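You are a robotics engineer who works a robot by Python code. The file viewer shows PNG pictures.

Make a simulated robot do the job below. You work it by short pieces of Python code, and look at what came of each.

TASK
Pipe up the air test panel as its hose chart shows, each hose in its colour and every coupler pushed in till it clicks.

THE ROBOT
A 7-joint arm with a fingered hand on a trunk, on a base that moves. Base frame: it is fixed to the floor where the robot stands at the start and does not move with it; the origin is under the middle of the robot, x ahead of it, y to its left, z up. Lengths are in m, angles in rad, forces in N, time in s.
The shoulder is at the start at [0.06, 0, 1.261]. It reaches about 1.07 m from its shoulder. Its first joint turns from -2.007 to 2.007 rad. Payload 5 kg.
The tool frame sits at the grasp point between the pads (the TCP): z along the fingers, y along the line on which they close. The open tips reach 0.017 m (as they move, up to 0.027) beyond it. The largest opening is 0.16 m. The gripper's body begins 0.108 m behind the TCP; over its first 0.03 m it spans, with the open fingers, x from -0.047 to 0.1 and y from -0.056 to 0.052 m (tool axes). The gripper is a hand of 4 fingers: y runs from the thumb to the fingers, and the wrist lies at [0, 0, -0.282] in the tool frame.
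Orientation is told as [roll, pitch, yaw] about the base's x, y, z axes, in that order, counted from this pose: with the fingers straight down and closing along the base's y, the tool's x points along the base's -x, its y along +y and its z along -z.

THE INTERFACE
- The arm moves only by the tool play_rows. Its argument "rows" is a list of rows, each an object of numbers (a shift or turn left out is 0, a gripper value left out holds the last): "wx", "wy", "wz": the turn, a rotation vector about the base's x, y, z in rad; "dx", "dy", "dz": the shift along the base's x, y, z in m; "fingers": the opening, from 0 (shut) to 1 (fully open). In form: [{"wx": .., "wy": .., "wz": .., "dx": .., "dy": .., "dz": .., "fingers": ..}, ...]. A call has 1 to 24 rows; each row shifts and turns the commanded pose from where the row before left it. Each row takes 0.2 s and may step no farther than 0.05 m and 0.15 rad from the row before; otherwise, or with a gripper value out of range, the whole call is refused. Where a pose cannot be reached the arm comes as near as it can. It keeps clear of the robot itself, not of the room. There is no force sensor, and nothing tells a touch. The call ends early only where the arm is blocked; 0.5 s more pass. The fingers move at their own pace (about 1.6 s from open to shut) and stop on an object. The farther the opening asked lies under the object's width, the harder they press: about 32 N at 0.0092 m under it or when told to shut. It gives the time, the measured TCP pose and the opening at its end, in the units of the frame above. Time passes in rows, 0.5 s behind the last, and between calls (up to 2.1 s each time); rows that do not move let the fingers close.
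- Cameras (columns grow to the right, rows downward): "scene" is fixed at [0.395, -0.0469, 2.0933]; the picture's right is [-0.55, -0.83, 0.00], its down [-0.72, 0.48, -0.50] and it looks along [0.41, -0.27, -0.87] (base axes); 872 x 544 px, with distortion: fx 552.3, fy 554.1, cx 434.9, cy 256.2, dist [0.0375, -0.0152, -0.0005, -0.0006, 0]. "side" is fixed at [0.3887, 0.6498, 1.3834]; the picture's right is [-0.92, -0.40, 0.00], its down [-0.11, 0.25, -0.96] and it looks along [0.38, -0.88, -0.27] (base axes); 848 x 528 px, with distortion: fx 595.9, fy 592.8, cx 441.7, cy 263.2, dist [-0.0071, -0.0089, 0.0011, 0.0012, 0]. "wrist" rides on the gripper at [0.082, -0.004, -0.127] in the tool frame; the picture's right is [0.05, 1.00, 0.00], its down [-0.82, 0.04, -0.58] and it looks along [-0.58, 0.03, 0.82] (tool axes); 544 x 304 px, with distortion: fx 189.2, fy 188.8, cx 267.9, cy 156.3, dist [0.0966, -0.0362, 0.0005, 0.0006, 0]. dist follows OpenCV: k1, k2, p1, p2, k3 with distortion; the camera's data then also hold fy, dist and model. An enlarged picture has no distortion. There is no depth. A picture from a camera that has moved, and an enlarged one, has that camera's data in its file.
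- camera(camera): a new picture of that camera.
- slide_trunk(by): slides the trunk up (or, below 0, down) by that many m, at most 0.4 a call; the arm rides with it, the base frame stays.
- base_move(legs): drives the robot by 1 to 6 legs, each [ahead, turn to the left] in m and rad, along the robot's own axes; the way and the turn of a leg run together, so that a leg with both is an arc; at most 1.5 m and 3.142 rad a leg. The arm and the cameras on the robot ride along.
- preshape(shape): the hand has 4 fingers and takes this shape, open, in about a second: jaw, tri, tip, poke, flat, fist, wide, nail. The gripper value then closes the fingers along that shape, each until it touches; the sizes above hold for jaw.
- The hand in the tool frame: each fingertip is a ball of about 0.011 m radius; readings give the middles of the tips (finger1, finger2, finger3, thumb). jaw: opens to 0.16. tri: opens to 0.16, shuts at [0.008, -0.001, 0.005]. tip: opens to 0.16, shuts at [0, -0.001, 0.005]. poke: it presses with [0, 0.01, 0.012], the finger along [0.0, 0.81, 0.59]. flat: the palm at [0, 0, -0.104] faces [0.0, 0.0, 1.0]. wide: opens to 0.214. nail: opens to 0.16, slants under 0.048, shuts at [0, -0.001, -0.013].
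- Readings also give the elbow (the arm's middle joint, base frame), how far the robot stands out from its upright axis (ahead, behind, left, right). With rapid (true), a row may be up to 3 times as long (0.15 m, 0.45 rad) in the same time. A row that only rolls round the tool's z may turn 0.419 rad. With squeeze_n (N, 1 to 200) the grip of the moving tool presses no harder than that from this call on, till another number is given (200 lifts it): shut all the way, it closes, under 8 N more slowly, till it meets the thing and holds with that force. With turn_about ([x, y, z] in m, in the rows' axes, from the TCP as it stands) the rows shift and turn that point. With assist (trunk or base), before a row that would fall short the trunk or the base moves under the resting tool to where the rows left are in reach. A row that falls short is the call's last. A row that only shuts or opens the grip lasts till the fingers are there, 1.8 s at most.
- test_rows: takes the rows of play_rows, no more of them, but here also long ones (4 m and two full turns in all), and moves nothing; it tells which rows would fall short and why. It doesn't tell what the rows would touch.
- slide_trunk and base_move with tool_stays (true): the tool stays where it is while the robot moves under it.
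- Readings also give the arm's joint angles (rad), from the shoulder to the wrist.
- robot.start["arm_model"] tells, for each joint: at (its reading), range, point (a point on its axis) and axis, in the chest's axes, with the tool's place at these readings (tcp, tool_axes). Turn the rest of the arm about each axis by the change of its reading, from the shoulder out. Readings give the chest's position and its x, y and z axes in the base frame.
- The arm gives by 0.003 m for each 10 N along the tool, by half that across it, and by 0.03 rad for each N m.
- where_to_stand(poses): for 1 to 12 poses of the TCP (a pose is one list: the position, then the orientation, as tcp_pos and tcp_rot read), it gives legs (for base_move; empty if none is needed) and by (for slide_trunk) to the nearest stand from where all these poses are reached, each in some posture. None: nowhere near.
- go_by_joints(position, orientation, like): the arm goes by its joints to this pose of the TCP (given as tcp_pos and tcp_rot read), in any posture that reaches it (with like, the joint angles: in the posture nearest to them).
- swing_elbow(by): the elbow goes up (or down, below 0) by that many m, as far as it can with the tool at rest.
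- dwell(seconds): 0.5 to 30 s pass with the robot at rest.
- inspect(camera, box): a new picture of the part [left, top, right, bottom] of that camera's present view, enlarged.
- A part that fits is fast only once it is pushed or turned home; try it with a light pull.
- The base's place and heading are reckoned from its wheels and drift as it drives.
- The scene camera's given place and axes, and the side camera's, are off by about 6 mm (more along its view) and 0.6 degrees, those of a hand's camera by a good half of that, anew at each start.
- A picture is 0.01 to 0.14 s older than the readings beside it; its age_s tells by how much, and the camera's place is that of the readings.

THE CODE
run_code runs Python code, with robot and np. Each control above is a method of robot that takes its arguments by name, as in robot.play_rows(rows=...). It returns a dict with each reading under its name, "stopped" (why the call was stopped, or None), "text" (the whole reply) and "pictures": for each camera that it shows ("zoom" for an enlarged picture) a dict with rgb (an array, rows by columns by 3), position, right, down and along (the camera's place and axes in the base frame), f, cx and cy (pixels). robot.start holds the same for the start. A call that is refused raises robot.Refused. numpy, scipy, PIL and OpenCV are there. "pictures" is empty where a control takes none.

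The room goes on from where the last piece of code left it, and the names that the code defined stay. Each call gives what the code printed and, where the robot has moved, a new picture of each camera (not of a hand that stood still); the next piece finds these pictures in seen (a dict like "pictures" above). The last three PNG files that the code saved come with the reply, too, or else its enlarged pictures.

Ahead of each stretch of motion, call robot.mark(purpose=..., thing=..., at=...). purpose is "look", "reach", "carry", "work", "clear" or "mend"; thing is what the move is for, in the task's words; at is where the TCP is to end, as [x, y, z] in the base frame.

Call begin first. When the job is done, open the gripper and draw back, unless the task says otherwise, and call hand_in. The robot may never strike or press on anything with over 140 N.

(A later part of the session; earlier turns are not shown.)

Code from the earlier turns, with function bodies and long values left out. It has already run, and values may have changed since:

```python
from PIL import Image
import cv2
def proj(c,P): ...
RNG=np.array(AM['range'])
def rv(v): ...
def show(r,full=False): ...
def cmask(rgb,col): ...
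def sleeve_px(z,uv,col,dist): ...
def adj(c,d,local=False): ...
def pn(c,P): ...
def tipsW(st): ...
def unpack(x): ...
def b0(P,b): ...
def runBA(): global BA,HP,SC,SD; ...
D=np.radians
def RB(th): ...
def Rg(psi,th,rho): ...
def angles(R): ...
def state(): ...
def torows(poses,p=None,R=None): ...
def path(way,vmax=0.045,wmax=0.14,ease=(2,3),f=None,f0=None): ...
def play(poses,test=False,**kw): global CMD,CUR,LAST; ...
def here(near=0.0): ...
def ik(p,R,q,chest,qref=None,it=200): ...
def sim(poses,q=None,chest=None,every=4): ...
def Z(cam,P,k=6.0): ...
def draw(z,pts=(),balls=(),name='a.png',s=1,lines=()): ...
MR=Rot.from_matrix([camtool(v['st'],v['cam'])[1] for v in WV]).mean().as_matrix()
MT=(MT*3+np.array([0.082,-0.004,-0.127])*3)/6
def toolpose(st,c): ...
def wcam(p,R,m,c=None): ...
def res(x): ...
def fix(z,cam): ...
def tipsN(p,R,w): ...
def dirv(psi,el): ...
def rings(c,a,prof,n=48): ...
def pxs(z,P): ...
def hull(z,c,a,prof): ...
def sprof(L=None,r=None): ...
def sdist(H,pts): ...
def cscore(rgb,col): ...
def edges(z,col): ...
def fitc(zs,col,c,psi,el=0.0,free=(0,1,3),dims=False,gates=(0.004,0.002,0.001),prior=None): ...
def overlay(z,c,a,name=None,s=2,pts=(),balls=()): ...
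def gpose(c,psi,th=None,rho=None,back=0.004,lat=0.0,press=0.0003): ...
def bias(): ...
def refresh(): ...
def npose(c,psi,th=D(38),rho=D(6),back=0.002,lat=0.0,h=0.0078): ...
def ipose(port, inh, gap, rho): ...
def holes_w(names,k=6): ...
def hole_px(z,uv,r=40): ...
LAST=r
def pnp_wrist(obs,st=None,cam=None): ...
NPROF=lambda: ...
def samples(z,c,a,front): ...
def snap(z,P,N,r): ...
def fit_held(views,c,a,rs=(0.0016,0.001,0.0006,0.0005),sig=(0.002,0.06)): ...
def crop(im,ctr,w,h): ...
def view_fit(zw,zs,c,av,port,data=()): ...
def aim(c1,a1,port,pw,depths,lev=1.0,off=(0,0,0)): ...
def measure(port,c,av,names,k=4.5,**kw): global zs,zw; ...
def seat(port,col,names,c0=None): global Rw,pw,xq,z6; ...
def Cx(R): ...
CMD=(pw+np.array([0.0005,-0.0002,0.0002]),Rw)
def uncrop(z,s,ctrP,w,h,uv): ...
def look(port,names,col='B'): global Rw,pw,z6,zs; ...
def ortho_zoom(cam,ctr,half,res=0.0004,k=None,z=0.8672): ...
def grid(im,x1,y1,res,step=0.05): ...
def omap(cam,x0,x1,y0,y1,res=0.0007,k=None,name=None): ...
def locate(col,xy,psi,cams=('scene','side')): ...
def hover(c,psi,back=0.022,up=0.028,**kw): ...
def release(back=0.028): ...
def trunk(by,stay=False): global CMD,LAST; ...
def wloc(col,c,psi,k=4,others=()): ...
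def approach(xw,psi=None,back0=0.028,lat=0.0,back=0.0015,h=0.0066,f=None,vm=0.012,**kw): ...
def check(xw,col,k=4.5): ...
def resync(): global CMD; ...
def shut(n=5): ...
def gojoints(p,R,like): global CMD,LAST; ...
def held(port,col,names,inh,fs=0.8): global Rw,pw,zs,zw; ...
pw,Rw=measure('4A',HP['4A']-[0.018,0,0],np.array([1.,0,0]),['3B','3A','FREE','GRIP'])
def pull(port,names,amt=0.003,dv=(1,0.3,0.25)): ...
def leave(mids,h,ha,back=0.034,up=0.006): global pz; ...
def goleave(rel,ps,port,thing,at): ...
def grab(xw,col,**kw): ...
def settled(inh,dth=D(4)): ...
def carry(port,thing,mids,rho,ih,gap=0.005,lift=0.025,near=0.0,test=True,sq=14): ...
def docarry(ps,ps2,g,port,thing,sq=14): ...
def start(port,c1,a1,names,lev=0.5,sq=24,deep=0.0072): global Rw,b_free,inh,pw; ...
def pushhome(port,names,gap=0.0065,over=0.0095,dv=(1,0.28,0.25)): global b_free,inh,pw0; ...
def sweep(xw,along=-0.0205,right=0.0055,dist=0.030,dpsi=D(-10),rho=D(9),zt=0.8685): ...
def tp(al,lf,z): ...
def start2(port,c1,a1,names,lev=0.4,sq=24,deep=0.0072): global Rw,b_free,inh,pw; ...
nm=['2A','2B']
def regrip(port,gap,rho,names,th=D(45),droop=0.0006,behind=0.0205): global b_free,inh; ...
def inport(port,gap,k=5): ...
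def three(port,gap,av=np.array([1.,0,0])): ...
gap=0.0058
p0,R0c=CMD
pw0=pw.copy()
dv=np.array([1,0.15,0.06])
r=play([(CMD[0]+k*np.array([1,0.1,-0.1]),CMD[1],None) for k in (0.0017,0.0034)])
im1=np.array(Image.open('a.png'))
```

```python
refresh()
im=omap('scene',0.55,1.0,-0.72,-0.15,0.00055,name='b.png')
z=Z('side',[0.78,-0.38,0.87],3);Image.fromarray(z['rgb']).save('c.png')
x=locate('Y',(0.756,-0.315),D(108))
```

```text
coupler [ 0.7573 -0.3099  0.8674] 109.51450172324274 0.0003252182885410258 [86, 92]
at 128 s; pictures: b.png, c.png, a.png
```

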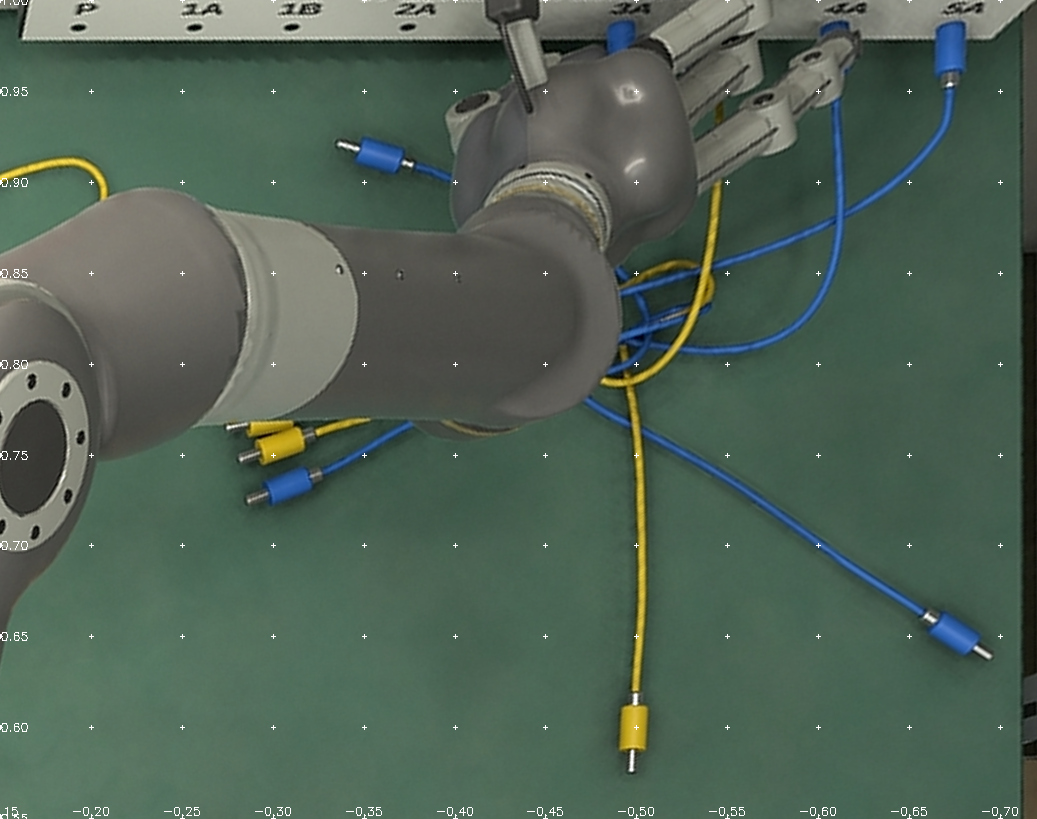

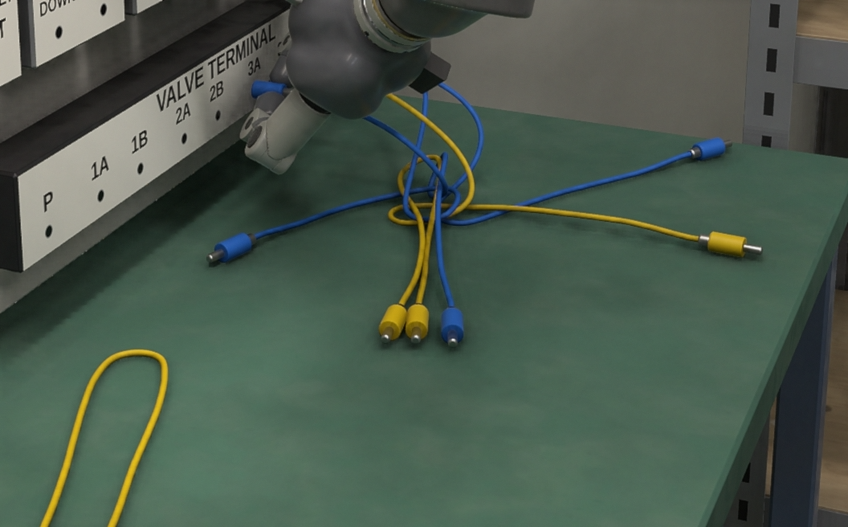

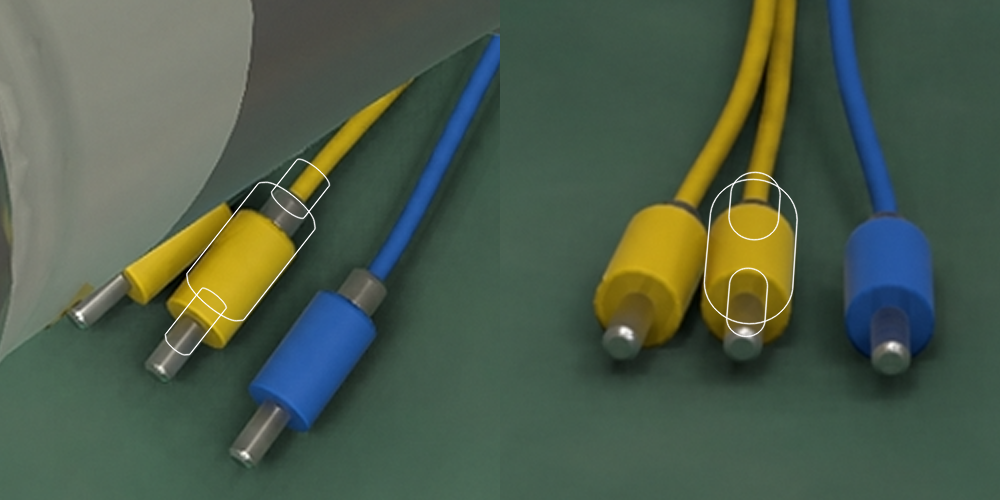

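```python
def boxl(x0,x1,y0,y1,z0,z1):
    L=[]
    for y in(y0,y1):
        for z in(z0,z1): L.append((np.array([x0,y,z]),np.array([x1,y,z])))
    for x in(x0,x1):
        for z in(z0,z1): L.append((np.array([x,y0,z]),np.array([x,y1,z])))
        for y in(y0,y1): L.append((np.array([x,y,z0]),np.array([x,y,z1])))
    return L
zs=Z('side',[0.96,-0.33,1.13],4);zc=Z('scene',[0.96,-0.40,1.12],3.2)
Image.fromarray(cv2.resize(zs['rgb'],None,fx=1.5,fy=1.5,interpolation=cv2.INTER_CUBIC)).save('a.png')
# front view (plane x=0.954) from the scene camera
def frontmap(z,x,y0,y1,z0,z1,res=0.0005):
    ys=np.arange(y1,y0,-res);zz=np.arange(z1,z0,-res);Y,Zz=np.meshgrid(ys,zz)
    uv=proj(z,np.c_[np.full(Y.size,x),Y.ravel(),Zz.ravel()]).reshape(*Y.shape,2).astype(np.float32)
    im=cv2.remap(z['rgb'],uv[...,0],uv[...,1],cv2.INTER_CUBIC)
    for y in np.arange(np.ceil(y0/0.05)*0.05,y1,0.05):
        cv2.putText(im,'%.2f'%y,(int((y1-y)/res)-15,im.shape[0]-4),0,0.4,(255,0,255),1)
        for h in np.arange(np.ceil(z0/0.02)*0.02,z1,0.02):
            cv2.drawMarker(im,(int(round((y1-y)/res)),int(round((z1-h)/res))),(255,0,255),0,5,1)
    for h in np.arange(np.ceil(z0/0.02)*0.02,z1,0.02): cv2.putText(im,'%.2f'%h,(0,int((z1-h)/res)),0,0.4,(255,0,255),1)
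    return im
zc=Z('scene',[0.96,-0.39,1.12],2.6)
Image.fromarray(np.vstack([frontmap(zc,0.968,-0.72,-0.08,1.04,1.22),frontmap(Z('side',[0.96,-0.33,1.13],3.5),0.968,-0.72,-0.08,1.04,1.22)])).save('b.png')
```

```text
at 128 s; pictures: a.png, b.png
```

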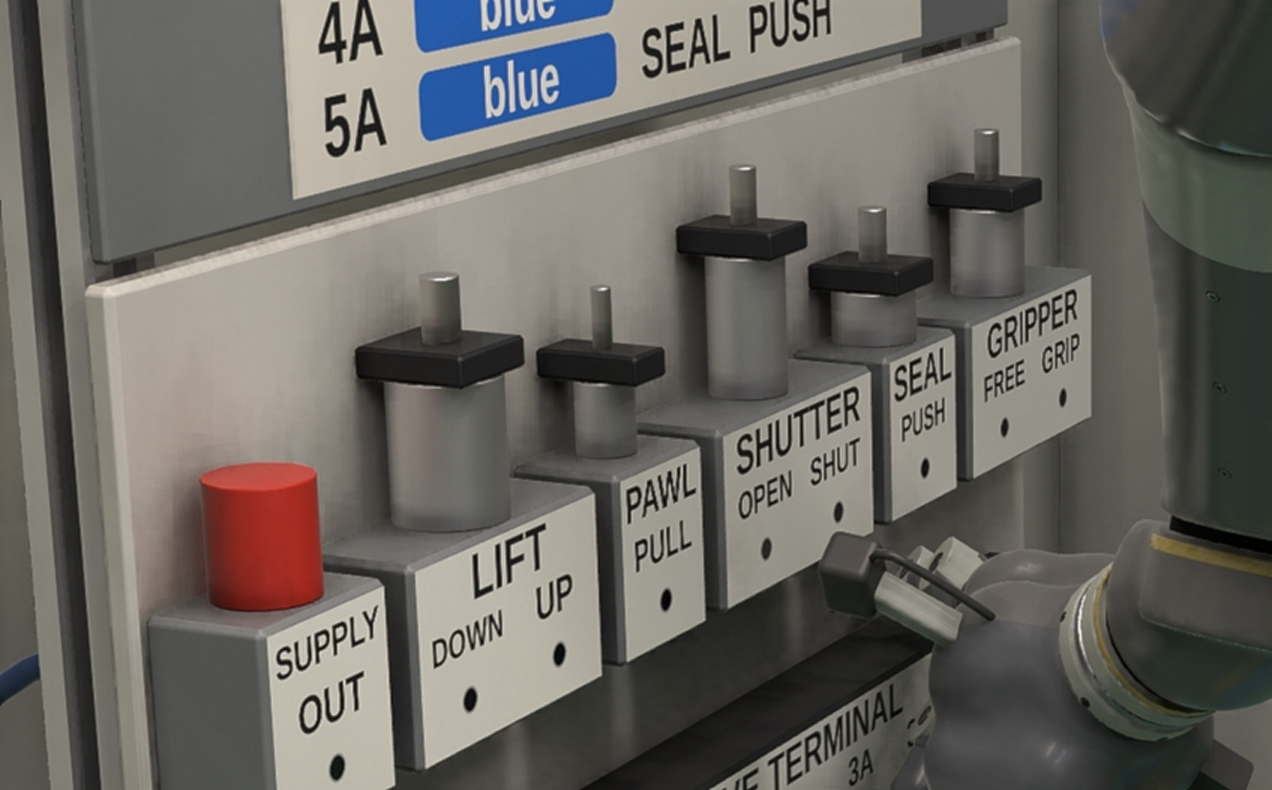

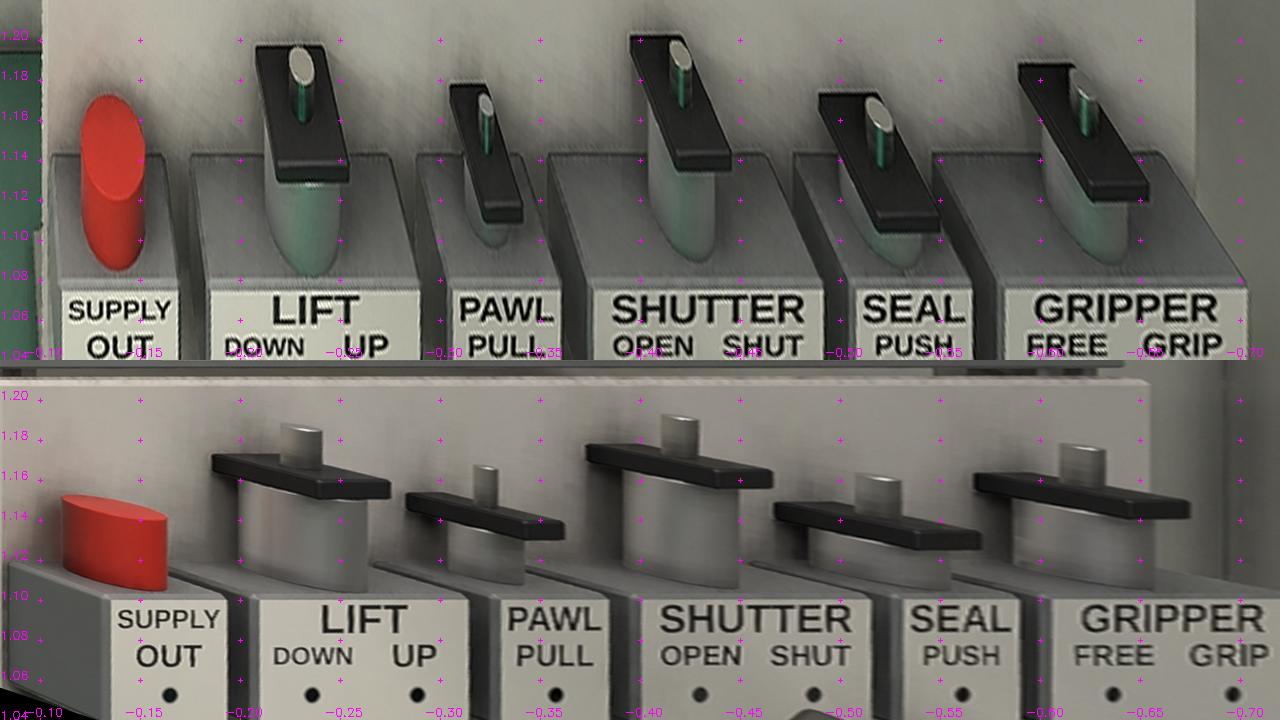

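```python
def handballs(spare=0.095,w=0.008):
    B=[]
    for sx in(0.03,-0.03):
        base=np.array([sx,0.038,-0.102]);tip=np.array([sx,spare,0.0045-(spare-0.094)*0.63])
        u=(tip-base)/np.linalg.norm(tip-base);dors=np.array([0,u[2],-u[1]])
        for t in np.linspace(0,1,14): B.append(('f1' if sx>0 else 'f3',base+t*(tip-base),0.0115 if t>0.85 else 0.0145))
        B.append(('nail1' if sx>0 else 'nail3',tip+0.009*dors+0.005*u,0.006))
    cd=MR[2]
    for k in(0.006,0.014): B.append(('cam',MT-k*cd,0.015))
    B.append(('palm',np.array([0,0,-0.135]),0.052))
    for P,r in(([0,w/2+0.011,-0.0125],0.011),([0,-w/2-0.012,-0.0145],0.012),([0,w/2+0.033,-0.027],0.0145),([0,-w/2-0.042,-0.02],0.0165),([0,-w/2-0.055,-0.058],0.018)):
        B.append(('pinch',np.array(P),r))
    return B
B=handballs(0.0955)
zs=Z('side',pw+Rw@np.array([0.03,0,-0.08]),4.5);zc=Z('scene',pw+Rw@np.array([0.03,0.02,-0.08]),5)
bl=[(pw+Rw@P,r) for n,P,r in B]
draw(zs,balls=bl,name='a.png',s=1);draw(zc,balls=bl,name='b.png',s=1)
```

```text
at 128 s; pictures: a.png, b.png
```

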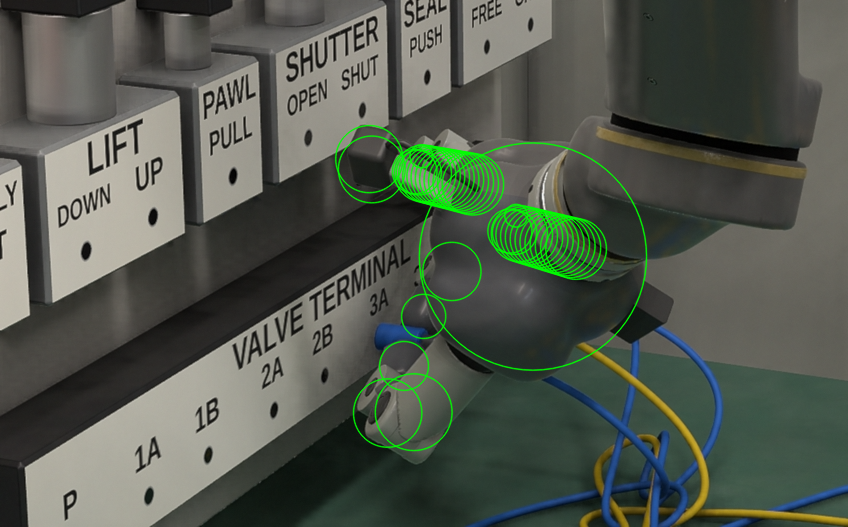

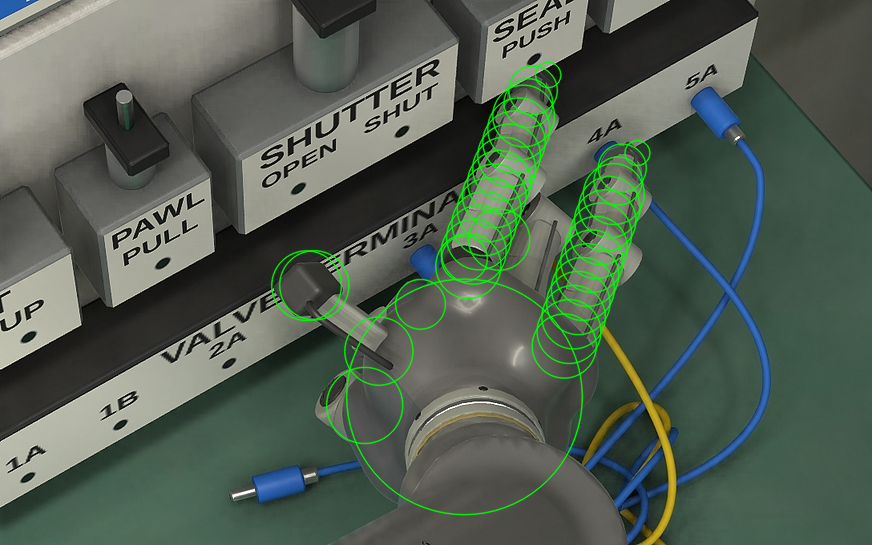

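```python
def handballs(spare=0.095,w=0.008):
    B=[]
    for sx in(0.03,-0.03):
        base=np.array([sx,0.040,-0.104]);tip=np.array([sx,spare,0.0045-(spare-0.094)*0.63])
        u=(tip-base)/np.linalg.norm(tip-base);dors=np.array([0,u[2],-u[1]])
        for t in np.linspace(0,1,14): B.append(('f1' if sx>0 else 'f3',base+t*(tip-base)+dors*np.interp(t,[0,.5,.8,1],[.004,.008,.003,0]),0.0112 if t>0.9 else 0.0145))
        B.append(('nail1' if sx>0 else 'nail3',tip+0.0085*dors+0.005*u,0.0055))
    B.append(('cam',MT-0.010*MR[2],0.0145))
    B.append(('palm',np.array([0,0,-0.135]),0.055))
    for P,r in(([0,w/2+0.011,-0.0125],0.011),([0,-w/2-0.012,-0.0145],0.012),([0,w/2+0.033,-0.027],0.0145),([0,-w/2-0.044,-0.02],0.0175),([0,-w/2-0.06,-0.058],0.019)):
        B.append(('pinch',np.array(P),r))
    return B
BOX={'term':(0.948,0.99,-0.661,-0.157,0.929,0.992),'board':(0.9875,1.03,-0.70,-0.10,0.86,1.6),'bench':(0.535,1.17,-0.711,0.7,0.8,0.8605)}
for n,y0,y1 in(('sup',-0.166,-0.107),('lift',-0.286,-0.177),('pawl',-0.352,-0.296),('shut',-0.477,-0.364),('seal',-0.549,-0.491),('grip',-0.681,-0.563)): BOX[n]=(0.948,0.99,y0,y1,1.050,1.113)
CYL={'knob':(-0.136,0.0155,1.147)}
for n,y,r,hc,zt in(('cl',-0.231,0.017,0.0178,1.167),('cp',-0.323,0.0095,0.011,1.146),('csh',-0.420,0.0135,0.014,1.172),('cse',-0.519,0.015,0.0155,1.142),('cg',-0.621,0.0145,0.0155,1.157)):
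    CYL[n]=(y,r,zt);CYL[n+'rod']=(y,0.006,zt+0.021);BOX[n+'cap']=(0.950,0.986,y-hc,y+hc,zt-0.009,zt)
def clear(p,R,B,skip=('pinch',),extra=()):
    B=[b for b in B if b[0] not in skip];P=p+np.array([b[1] for b in B])@R.T;r=np.array([b[2] for b in B]);best=(9,'','')
    def upd(d,n):
        nonlocal best
        i=np.argmin(d)
        if d[i]<best[0]: best=(d[i],B[i][0],n)
    for n,b in BOX.items():
        lo=np.array(b[0::2]);hi=np.array(b[1::2]);q=np.maximum(lo-P,P-hi)
        upd(np.linalg.norm(np.maximum(q,0),axis=1)+np.minimum(q.max(1),0)-r,n)
    for n,(y,rr,zt) in CYL.items():
        q=np.c_[np.hypot(P[:,0]-0.968,P[:,1]-y)-rr,np.maximum(1.10-P[:,2],P[:,2]-zt)]
        upd(np.linalg.norm(np.maximum(q,0),axis=1)+np.minimum(q.max(1),0)-r,n)
    for n in extra:
        q=np.c_[np.linalg.norm(P[:,1:]-HP[n][1:],axis=1)-0.007,0.916-P[:,0]]
        upd(np.linalg.norm(np.maximum(q,0),axis=1)+np.minimum(q.max(1),0)-r,n)
    return best
def portclear(port,rho,mode,spares=(0.094,0.11,0.125),extra=()):
    res_=[]
    for sp in spares:
        B=handballs(sp)
        if mode=='pad': R=Rg(0,D(45),rho);p=HP[port]+[-0.018,0,0]-R@np.array([0,-0.001,-0.0138]);res_.append(clear(p,R,B,extra=extra))
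        else:
            for th in(33,38):
                R=Rg(0,D(th),rho);p=HP[port]+[-0.0105-(0.005 if mode=='seal' else 0),0,0];res_.append(clear(p,R,B,extra=extra))
    return min(res_)
for port in['GRIP','FREE','PUSH','SHUT','OPEN','PULL','UP','DOWN','OUT']:
    print(port)
    for mode in('pad','seal','home'):
        print('  ',mode,' '.join('%d:%.0f%s'%(r,portclear(port,D(r),mode)[0]*1000,portclear(port,D(r),mode)[1][0]) for r in(20,25,30,35,40,45,50,55,60,65,70,80,90)))
print('3A',[ (r,portclear('3A',D(r),m)) for r in(35,) for m in('pad','seal','home')])
```

```text
GRIP
   pad 20:24f 25:22f 30:19f 35:19f 40:18f 45:15f 50:13f 55:12f 60:12f 65:7f 70:1f 80:-9f 90:-16f
   seal 20:24f 25:22f 30:21f 35:20f 40:20f 45:16f 50:12f 55:6c 60:3c 65:-0f 70:-5f 80:-12f 90:-15f
   home 20:23f 25:21f 30:20f 35:18f 40:16f 45:11f 50:7f 55:2c 60:-2c 65:-5f 70:-10f 80:-15f 90:-18f
FREE
   pad 20:-15f 25:-13f 30:-6f 35:1f 40:-4f 45:-8f 50:-12f 55:-15f 60:-16f 65:-16f 70:-13f 80:-7f 90:9f
   seal 20:-15f 25:-9f 30:-2f 35:-5f 40:-9f 45:-12f 50:-15f 55:-15f 60:-16f 65:-15f 70:-12f 80:-3f 90:1c
   home 20:-15f 25:-9f 30:-6f 35:-10f 40:-12f 45:-15f 50:-16f 55:-18f 60:-18f 65:-15f 70:-12f 80:-4c 90:-4c
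PUSH
   pad 20:-20f 25:-13f 30:-9f 35:-12f 40:-6f 45:5f 50:4f 55:1f 60:-3f 65:-3f 70:-2f 80:-7f 90:-9f
   seal 20:-16f 25:-9f 30:-11f 35:-9f 40:1f 45:4c 50:1f 55:-1f 60:-1f 65:-1f 70:-2f 80:-8f 90:-3f
   home 20:-16f 25:-13f 30:-15f 35:-9f 40:1f 45:-1c 50:-1f 55:-2f 60:-2f 65:-3f 70:-7f 80:-12f 90:-6f
SHUT
   pad 20:-20f 25:-14f 30:-18f 35:-22f 40:-21f 45:-16f 50:-11f 55:-2f 60:6f 65:9f 70:4f 80:-8f 90:-13f
   seal 20:-16f 25:-14f 30:-17f 35:-18f 40:-16f 45:-13f 50:-6f 55:2f 60:4f 65:1f 70:-3f 80:-10f 90:-11f
   home 20:-17f 25:-18f 30:-21f 35:-23f 40:-19f 45:-13f 50:-6f 55:0c 60:-0c 65:-3f 70:-6f 80:-15f 90:-16f
OPEN
   pad 20:-14f 25:-12f 30:-6f 35:1f 40:3f 45:-1f 50:-7f 55:-10f 60:-13f 65:-18f 70:-20f 80:-6f 90:10f
   seal 20:-12f 25:-9f 30:-2f 35:2f 40:-3f 45:-7f 50:-10f 55:-11f 60:-13f 65:-17f 70:-15f 80:-1f 90:1c
   home 20:-12f 25:-9f 30:-2f 35:-2f 40:-6f 45:-11f 50:-15f 55:-15f 60:-17f 65:-21f 70:-18f 80:-4c 90:-4c
PULL
   pad 20:-20f 25:-13f 30:-11f 35:-6f 40:-10f 45:-2f 50:6f 55:1f 60:-3f 65:-6f 70:-6f 80:-8f 90:-8f
   seal 20:-16f 25:-10f 30:-7f 35:-8f 40:-6f 45:4f 50:1f 55:-2f 60:-5f 65:-5f 70:-5f 80:-8f 90:-3f
   home 20:-16f 25:-14f 30:-11f 35:-9n 40:-6f 45:1f 50:-2f 55:-4f 60:-6f 65:-5f 70:-7f 80:-13f 90:-5f
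UP
   pad 20:-20f 25:-13f 30:-10f 35:-13f 40:-17f 45:-14f 50:-10f 55:-3f 60:5f 65:3f 70:-2f 80:-11f 90:-14f
   seal 20:-16f 25:-10f 30:-11f 35:-14f 40:-12f 45:-13f 50:-6f 55:1f 60:0f 65:-4f 70:-8f 80:-12f 90:-14f
   home 20:-16f 25:-15f 30:-15f 35:-16f 40:-17f 45:-13f 50:-6f 55:0f 60:-5f 65:-8f 70:-10f 80:-13f 90:-19f
DOWN
   pad 20:-14f 25:-9f 30:-6f 35:1f 40:1f 45:-4f 50:-9f 55:-13f 60:-15f 65:-20f 70:-22f 80:-12f 90:5f
   seal 20:-10f 25:-9f 30:-2f 35:-0f 40:-5f 45:-9f 50:-11f 55:-14f 60:-16f 65:-20f 70:-19f 80:-7f 90:8f
   home 20:-10f 25:-9f 30:-2f 35:-5f 40:-9f 45:-12f 50:-15f 55:-19f 60:-20f 65:-24f 70:-22f 80:-7f 90:4f
OUT
   pad 20:-20f 25:-18n 30:-16f 35:-12f 40:-11f 45:-8f 50:3f 55:6f 60:1f 65:-3f 70:-6f 80:-6f 90:-2f
   seal 20:-16f 25:-14f 30:-12f 35:-10f 40:-10f 45:-1f 50:6f 55:2f 60:-2f 65:-4f 70:-5f 80:-5f 90:-0f
   home 20:-19f 25:-19f 30:-15f 35:-13f 40:-12f 45:-1f 50:2f 55:-1f 60:-5f 65:-6f 70:-6f 80:-6f 90:-2f
3A [(35, (np.float64(0.001105483775395582), 'f1', 'seal')), (35, (np.float64(-0.0051283486204162735), 'f1', 'seal')), (35, (np.float64(-0.007803906221727896), 'f1', 'seal'))]
at 128 s; pictures: none, as the robot has not moved
```

```python
rs=(-90,-70,-60,-55,-50,-45,-40,-35,25,30,35,40,45,50,55,60,65,70,90)
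for port in['GRIP','FREE','PUSH','SHUT','OPEN','PULL','UP','DOWN','OUT']:
    print(port)
    for mode,sp in(('pad',(0.094,0.108)),('seal',(0.094,0.1)),('home',(0.094,0.1))):
        o=[portclear(port,D(r),mode,sp) for r in rs]
        print('  ',mode.ljust(4),' '.join('%d:%.0f%s'%(r,c[0]*1000,c[1][0]) for r,c in zip(rs,o)))
for port in['2B','2A','1B','1A','P']:
    print(port)
    for mode,sp in(('pad',(0.094,0.108)),('seal',(0.094,0.1)),('home',(0.094,0.1))):
        rr=(25,30,33,36,40,45)
        o=[portclear(port,D(r),mode,sp) for r in rr]
        print('  ',mode.ljust(4),' '.join('%d:%.0f%s/%s'%(r,c[0]*1000,c[1],c[2]) for r,c in zip(rr,o)))
```

```text
GRIP
   pad  -90:-13f -70:12f -60:13f -55:15f -50:18f -45:22f -40:26f -35:30f 25:22f 30:19f 35:19f 40:18f 45:15f 50:13f 55:12f 60:12f 65:7f 70:1f 90:-16f
   seal -90:-8f -70:16f -60:17f -55:20f -50:23f -45:27f -40:30f -35:33f 25:22f 30:21f 35:20f 40:20f 45:16f 50:12f 55:6c 60:3c 65:-0f 70:-5f 90:-15f
   home -90:-8f -70:11f -60:13f -55:16f -50:19f -45:23f -40:27f -35:31f 25:21f 30:20f 35:18f 40:16f 45:11f 50:7f 55:2c 60:-2c 65:-5f 70:-10f 90:-18f
FREE
   pad  -90:-28f -70:-26f -60:-17f -55:-12f -50:-7f -45:1f -40:2f -35:-4f 25:-13f 30:-6f 35:1f 40:-4f 45:-8f 50:-12f 55:-15f 60:-16f 65:-16f 70:-13f 90:9f
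   seal -90:-24f -70:-23f -60:-15f -55:-9f -50:-3f -45:-1f -40:-5f -35:-8f 25:-9f 30:-2f 35:-5f 40:-9f 45:-13f 50:-15f 55:-15f 60:-16f 65:-15f 70:-12f 90:1c
   home -90:-29f -70:-27f -60:-15f -55:-9f -50:-3f -45:-5f -40:-8f -35:-11f 25:-9f 30:-6f 35:-10f 40:-13f 45:-15f 50:-17f 55:-18f 60:-18f 65:-15f 70:-12f 90:-4c
PUSH
   pad  -90:-28f -70:-26f -60:-21f -55:-20f -50:-15n -45:-7n -40:2n -35:-4f 25:-13f 30:-9f 35:-4n 40:-2n 45:6n 50:4f 55:1f 60:-3f 65:-3f 70:-2f 90:-9f
   seal -90:-24f -70:-23f -60:-18f -55:-15n -50:-8n -45:-1f -40:-5f -35:-8f 25:-9f 30:-3n 35:2n 40:6n 45:4c 50:1f 55:-1f 60:-1f 65:-1f 70:-2f 90:-3f
   home -90:-29f -70:-26f -60:-21n -55:-15n -50:-8n -45:-5f -40:-8f -35:-12f 25:-11n 30:-6n 35:0n 40:4c 45:-1c 50:-1f 55:-2f 60:-2f 65:-3f 70:-7f 90:-6f
SHUT
   pad  -90:-27f -70:-26f -60:-21f -55:-20f -50:-15n -45:-7n -40:2n -35:-4f 25:-14f 30:-18f 35:-22f 40:-21f 45:-16f 50:-11f 55:-2f 60:6f 65:9f 70:4f 90:-13f
   seal -90:-23f -70:-23f -60:-18f -55:-15n -50:-8n -45:-1f -40:-5f -35:-8f 25:-14f 30:-17f 35:-18f 40:-16f 45:-13f 50:-6f 55:2f 60:4f 65:0f 70:-3f 90:-12f
   home -90:-28f -70:-26f -60:-21n -55:-15n -50:-8n -45:-5f -40:-8f -35:-12f 25:-18f 30:-21f 35:-23f 40:-19f 45:-13f 50:-6f 55:0c 60:-0c 65:-4f 70:-8f 90:-16f
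OPEN
   pad  -90:-27f -70:-26f -60:-21f -55:-20f -50:-15n -45:-7n -40:2n -35:-3f 25:-12f 30:-6f 35:1f 40:3f 45:-1f 50:-7f 55:-10f 60:-13f 65:-18f 70:-20f 90:10f
   seal -90:-23f -70:-23f -60:-18f -55:-15n -50:-8n -45:-0n -40:-3f -35:-6f 25:-9f 30:-2f 35:3f 40:-1f 45:-4f 50:-9f 55:-10f 60:-13f 65:-17f 70:-15f 90:1c
   home -90:-28f -70:-26f -60:-21n -55:-15n -50:-8n -45:-3f -40:-6f -35:-10f 25:-9f 30:-2f 35:-1f 40:-5f 45:-9f 50:-13f 55:-15f 60:-17f 65:-21f 70:-18f 90:-4c
PULL
   pad  -90:-27f -70:-26f -60:-21f -55:-20f -50:-15n -45:-7n -40:2n -35:-4f 25:-14f 30:-11f 35:-6f 40:-0n 45:5n 50:6f 55:1f 60:-3f 65:-6f 70:-6f 90:-8f
   seal -90:-23f -70:-23f -60:-18f -55:-15n -50:-8n -45:-1f -40:-5f -35:-8f 25:-9f 30:-5n 35:-0n 40:6n 45:5f 50:1f 55:-2f 60:-5f 65:-5f 70:-5f 90:-3f
   home -90:-28f -70:-26f -60:-21n -55:-15n -50:-8n -45:-5f -40:-8f -35:-12f 25:-13n 30:-8n 35:-3n 40:4n 45:1f 50:-2f 55:-4f 60:-6f 65:-5f 70:-7f 90:-5f
UP
   pad  -90:-27f -70:-26f -60:-21f -55:-20f -50:-15n -45:-7n -40:2n -35:-4f 25:-13f 30:-11f 35:-13f 40:-17f 45:-14f 50:-10f 55:-3f 60:5f 65:3f 70:-2f 90:-14f
   seal -90:-23f -70:-23f -60:-18f -55:-15n -50:-8n -45:-1f -40:-5f -35:-8f 25:-9f 30:-13f 35:-14f 40:-15f 45:-13f 50:-6f 55:1f 60:0f 65:-4f 70:-8f 90:-14f
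   home -90:-28f -70:-26f -60:-21n -55:-15n -50:-8n -45:-5f -40:-8f -35:-12f 25:-13f 30:-15f 35:-18f 40:-17f 45:-13f 50:-6f 55:0f 60:-5f 65:-8f 70:-11f 90:-19f
DOWN
   pad  -90:-27f -70:-26f -60:-21f -55:-20f -50:-15n -45:-7n -40:2n -35:-3f 25:-9f 30:-6f 35:1f 40:1f 45:-4f 50:-10f 55:-13f 60:-15f 65:-20f 70:-22f 90:5f
   seal -90:-23f -70:-23f -60:-18f -55:-15n -50:-8n -45:-1f -40:-5f -35:-8f 25:-9f 30:-2f 35:-1f 40:-4f 45:-7f 50:-11f 55:-14f 60:-16f 65:-20f 70:-19f 90:8f
   home -90:-28f -70:-26f -60:-20n -55:-15n -50:-8n -45:-5f -40:-8f -35:-12f 25:-9f 30:-2f 35:-4f 40:-7f 45:-12f 50:-15f 55:-19f 60:-20f 65:-24f 70:-22f 90:4f
OUT
   pad  -90:-15f -70:-26f -60:-21f -55:-20f -50:-15n -45:-7n -40:2n -35:-3f 25:-18n 30:-16f 35:-11f 40:-6n 45:-2n 50:6n 55:6f 60:1f 65:-3f 70:-6f 90:-2f
   seal -90:-17f -70:-23f -60:-18f -55:-15n -50:-8n -45:-1f -40:-5f -35:-8f 25:-14f 30:-10n 35:-6n 40:0n 45:6n 50:6f 55:2f 60:-2f 65:-4f 70:-5f 90:-0f
   home -90:-22f -70:-26f -60:-20n -55:-15n -50:-8n -45:-5f -40:-8f -35:-12f 25:-17n 30:-14n 35:-8n 40:-2n 45:6n 50:2f 55:-1f 60:-5f 65:-6f 70:-6f 90:-2f
2B
   pad  25:-11f1/term 30:-4f1/term 33:-0f1/term 36:4f1/term 40:6f1/shut 45:2f1/shut
   seal 25:-8f1/term 30:-1f1/term 33:1cam/pawl 36:1cam/pawl 40:1cam/pawl 45:1cam/lift
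   home 25:-8f1/term 30:-4cam/pawl 33:-4cam/pawl 36:-4cam/pawl 40:-4cam/pawl 45:-4cam/lift
2A
   pad  25:-11f1/term 30:-4f1/term 33:-0f1/term 36:4f1/term 40:6f1/shut 45:2f1/shut
   seal 25:-8f1/term 30:-1f1/term 33:1cam/lift 36:1cam/lift 40:1cam/lift 45:1cam/lift
   home 25:-8f1/term 30:-4cam/lift 33:-4cam/lift 36:-4cam/lift 40:-4cam/lift 45:-4cam/lift
1B
   pad  25:-11f1/term 30:-4f1/term 33:-0f1/term 36:4f1/term 40:6f1/pawl 45:2f1/pawl
   seal 25:-8f1/term 30:-1f1/term 33:1cam/lift 36:1cam/lift 40:1cam/lift 45:2cam/lift
   home 25:-8f1/term 30:-4cam/lift 33:-4cam/lift 36:-4cam/lift 40:-4cam/lift 45:-3cam/lift
1A
   pad  25:-11f1/term 30:-4f1/term 33:-0f1/term 36:4f1/term 40:6f1/pawl 45:2f1/pawl
   seal 25:-8f1/term 30:-1f1/term 33:2cam/sup 36:2cam/sup 40:2cam/sup 45:2cam/sup
   home 25:-8f1/term 30:-3cam/sup 33:-3cam/sup 36:-3cam/sup 40:-3cam/sup 45:-3cam/sup
P
   pad  25:-11f1/term 30:-4f1/term 33:-0f1/term 36:4f1/term 40:6f1/lift 45:2f1/lift
   seal 25:-8f1/term 30:-1f1/term 33:3f1/term 36:6f1/lift 40:4f1/lift 45:2f1/lift
   home 25:-8f1/term 30:-1f1/term 33:3f1/term 36:3f1/lift 40:1f1/lift 45:-1f1/lift
at 128 s; pictures: none, as the robot has not moved
```

```python
xc=locate('B',(0.734,-0.308),D(112))
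d=dirv(xc[3],0);l=np.array([-d[1],d[0],0])
h,ha=hover(xc[:3],xc[3],back=0.028,up=0.028,lat=0.008,rho=D(6.5))
rel,ps=leave([([0.83,-0.41,0.965],[45,40,22])],h,ha)
q=sim(ps,every=5)
goleave(rel,ps,'3A',"other end of the 3A hose",xc[:3])
xw,z=wloc('B',xc[:3],xc[3],3.5)
xy,e,n=fitc([z],'Y',np.array([0.755,-0.304,0.8674]),D(108));print(xy[:3],np.degrees(xy[3]),e,n)
d=dirv(xw[3],0);l=np.array([-d[1],d[0],0]);print((xy[:3]-xw[:3])@d,(xy[:3]-xw[:3])@l)
```

```text
coupler [ 0.7326 -0.3077  0.8674] 111.05712944164269 0.0001438222644009054 [158, 172]
0 [ 0.14  1.2  -0.71  1.57 -0.34 -0.71  1.99] 0.0 elbow [ 0.62 -0.08  1.36] wrist [ 0.72 -0.35  1.1 ]
5 [ 0.4   1.06 -0.65  1.59 -0.97 -1.25  2.25] 0.0 elbow [ 0.57 -0.16  1.41] wrist [ 0.64 -0.45  1.16]
10 [ 0.56  1.2  -0.6   1.18 -1.36 -1.78  2.43] 0.0 elbow [ 0.55 -0.22  1.36] wrist [ 0.69 -0.53  1.16]
15 [ 0.54  1.38 -0.58  0.86 -1.55 -2.08  2.38] 0.0 elbow [ 0.57 -0.22  1.29] wrist [ 0.77 -0.51  1.12]
16 [ 0.54  1.39 -0.58  0.85 -1.56 -2.09  2.37] 0.0001 elbow [ 0.57 -0.22  1.29] wrist [ 0.78 -0.51  1.12]
t 132.6 stop None tcp [ 0.737  -0.3387  0.8967] rot [ 0.146  0.656 -1.115] w 0.0224
 tips [[0.0296, 0.1256, -0.0138], [-0.0001, 0.021, -0.0117], [-0.0298, 0.1238, -0.0151], [-0.0002, -0.0241, -0.0142]]
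 q [0.532, 1.391, -0.597, 0.857, -1.548, -2.089, 2.365] elbow [0.5749, -0.2134, 1.2868] chest [0.1911, 0.0015, 1.2506]
cmd-meas [-0.1561  0.4427  0.3594] [110.9217  37.856    6.5934]
coupler [ 0.7331 -0.3075  0.8674] 111.18187206565106 8.198581608542113e-05 [242]
[ 0.7553 -0.3037  0.8674] 109.6048720028242 9.361764388988078e-05 [227]
-0.004490702373164589 -0.0221229241804245
at 133 s; pictures: scene, wrist, side, a.png
```

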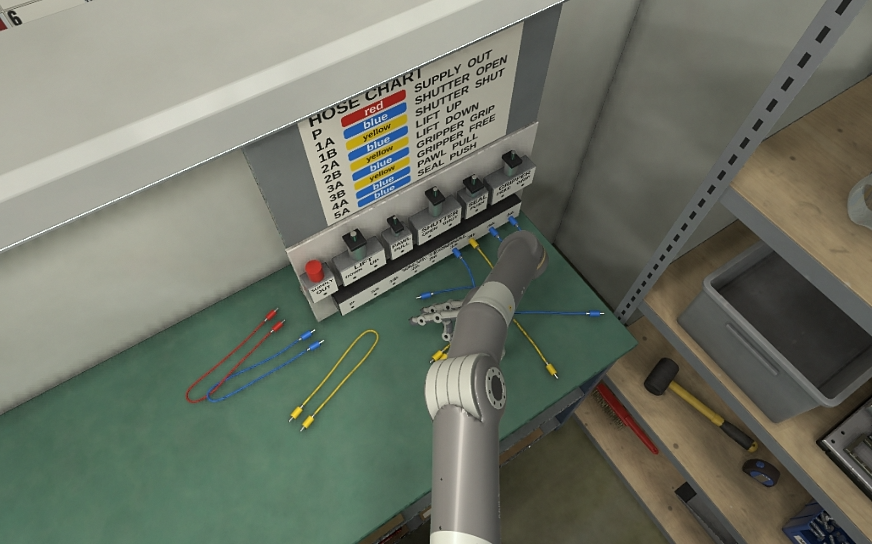

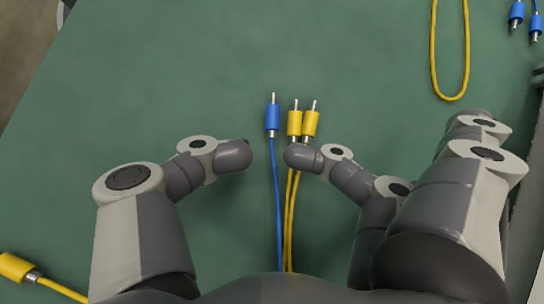

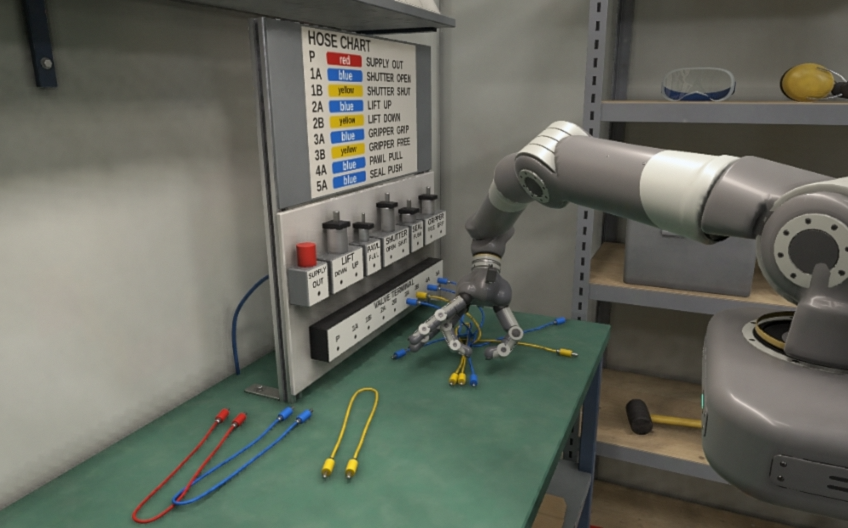

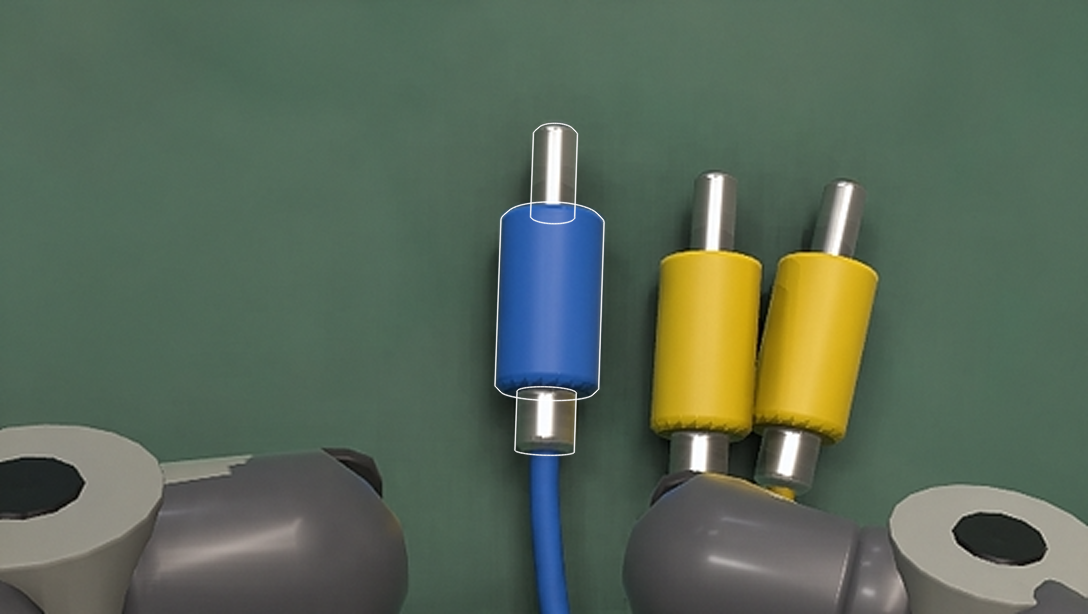

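```python
print(RNG)
def nudge(xn,al=-0.019,push=0.017,right=0.0055,backoff=0.006,nail=0.0125):
    b=np.clip(bias(),-0.0005,0.0005);d=dirv(xn[3],0);l=np.array([-d[1],d[0],0]);a=np.array([xn[3],D(38),D(6.3)])
    def tp(al,lf,z): p=xn[:3]+al*d+lf*l;p[2]=z;return p+b
    lf0=nail-right;h0=here(xn[3])
    ps=path([h0,(tp(al-0.001,lf0,0.878),a),(tp(al,lf0,0.8669),a)],vmax=0.012,ease=(1,1))
    ps+=path([(tp(al,lf0,0.8669),a),(tp(al,lf0+push,0.8667),a)],vmax=0.007,ease=(0,1))
    if backoff: ps+=[(tp(al+0.001,lf0+push-backoff,0.8668),Rg(*a),None)]
    return ps,l
ps,l=nudge(xw);sim(ps,every=4)
robot.mark(purpose='work',thing='nudge the blue coupler clear of its neighbour',at=ps[-1][0].tolist())
r=play(ps);show(r);refresh()
xn2,z=wloc('B',xw[:3]+0.012*l,xw[3],3.5)
xy,e,n=fitc([z],'Y',xy[:3],xy[3]);print(xy[:3],np.degrees(xy[3]),e,n);print((xy[:3]-xn2[:3])@d,(xy[:3]-xn2[:3])@l)
```

```text
[[-1.9548  1.9548]
 [-0.3142  2.7053]
 [-2.5656  2.5656]
 [ 0.3     2.5656]
 [-2.8623  2.8623]
 [-2.8623  2.8623]
 [-3.002   3.002 ]]
0 [ 0.53  1.4  -0.6   0.86 -1.55 -2.08  2.36] 0.0 elbow [ 0.57 -0.21  1.28] wrist [ 0.78 -0.51  1.11]
4 [ 0.51  1.43 -0.61  0.89 -1.55 -2.03  2.3 ] 0.0001 elbow [ 0.58 -0.21  1.27] wrist [ 0.77 -0.5   1.09]
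7 [ 0.51  1.42 -0.62  0.91 -1.55 -2.03  2.28] 0.0001 elbow [ 0.58 -0.21  1.28] wrist [ 0.76 -0.5   1.09]
t 134.5 stop None tcp [ 0.7213 -0.3309  0.866 ] rot [ 0.145  0.654 -1.119] w 0.0225
 tips [[0.0296, 0.1256, -0.0138], [-0.0001, 0.021, -0.0117], [-0.0298, 0.1238, -0.0151], [-0.0002, -0.0241, -0.0142]]
 q [0.506, 1.412, -0.625, 0.932, -1.553, -2.014, 2.265] elbow [0.5779, -0.2093, 1.2807] chest [0.1911, 0.0014, 1.2506]
coupler [ 0.7256 -0.309   0.8674] 111.77551016734316 0.00010309931679136305 [295]
[ 0.7548 -0.304   0.8674] 109.44877090126184 7.991975359074054e-05 [245]
-0.005903709052767826 -0.029080780280641726
at 135 s; pictures: scene, wrist, side, a.png
```

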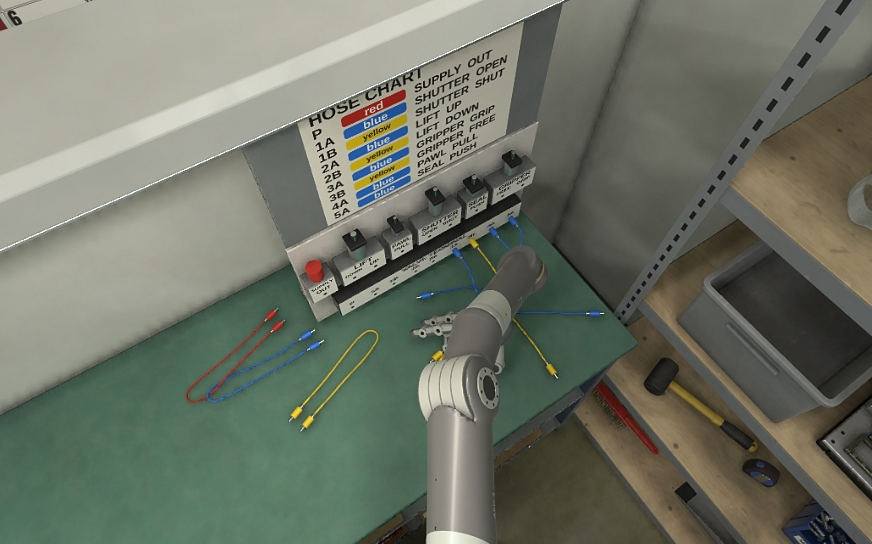

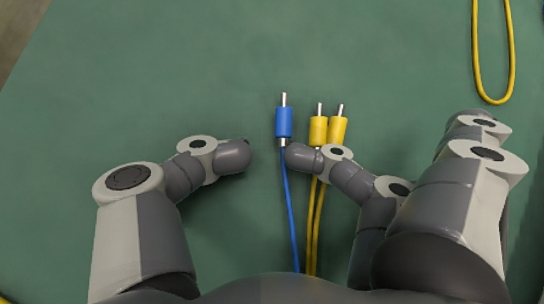

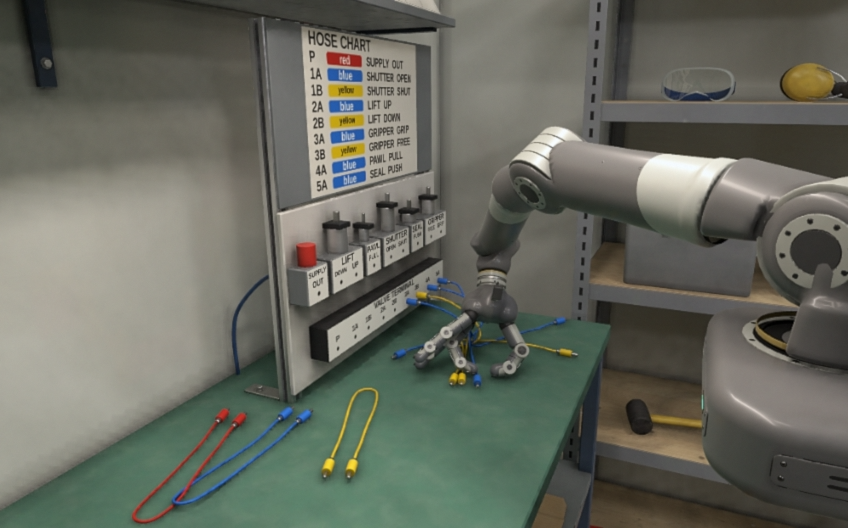

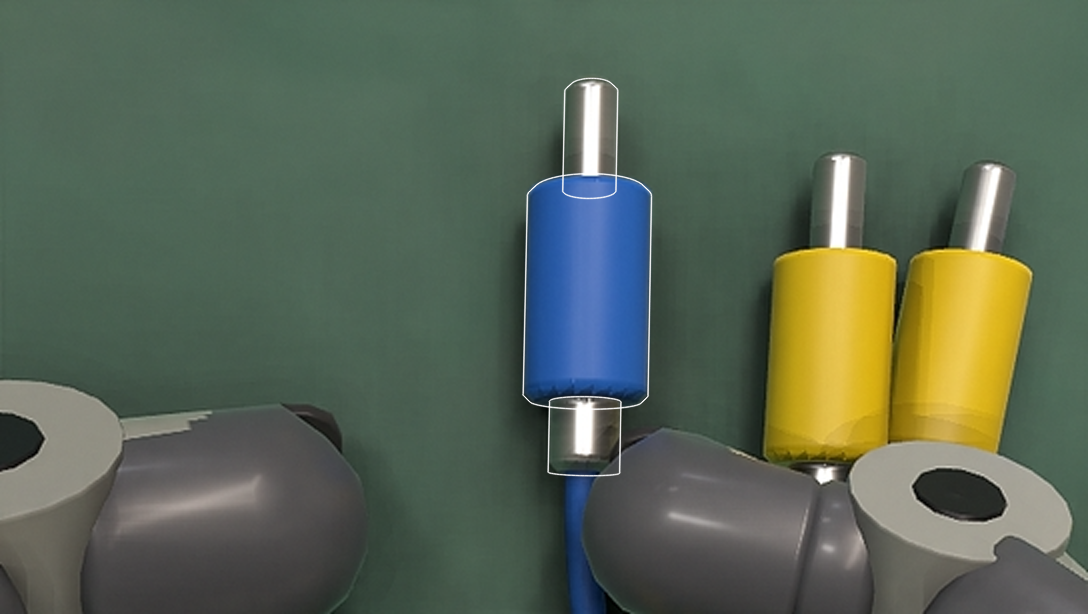

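```python
d=dirv(xn2[3],0);l=np.array([-d[1],d[0],0]);a=np.array([xn2[3],D(38),D(6.3)])
def tp(al,lf,z,c): p=c[:3]+al*d+lf*l;p[2]=z;return p
h0=here(xn2[3]);print((h0[0]-xn2[:3])@d,(h0[0]-xn2[:3])@l)
robot.mark(purpose='reach',thing='other end of the 3A hose',at=[float(v) for v in xn2[:3]])
ps=path([h0,(tp(-0.016,0.002,0.8745,xn2),a),(tp(-0.001,-0.0005,0.8765,xn2),a)],vmax=0.009,ease=(0,1))
r=play(ps);show(r);refresh()
xn3,z=wloc('B',xn2[:3]-0.003*l,xn2[3],3.5)
print('sep',(xy[:3]-xn3[:3])@d,(xy[:3]-xn3[:3])@l)
```

```text
-0.018769529361795163 0.010652939686350473
t 135.9 stop None tcp [ 0.7258 -0.3096  0.8768] rot [ 0.141  0.66  -1.105] w 0.0225
 tips [[0.0296, 0.1256, -0.0138], [-0.0001, 0.021, -0.0117], [-0.0298, 0.1238, -0.0151], [-0.0002, -0.0241, -0.0142]]
 q [0.454, 1.372, -0.632, 1.012, -1.56, -1.995, 2.239] elbow [0.5889, -0.1892, 1.2967] chest [0.191, 0.0012, 1.2506]
coupler [ 0.7288 -0.3075  0.8674] 113.88588096971546 5.3489479531839336e-05 [307]
sep -0.006403998513998632 -0.025423279369216168
at 136 s; pictures: scene, wrist, side, a.png
```

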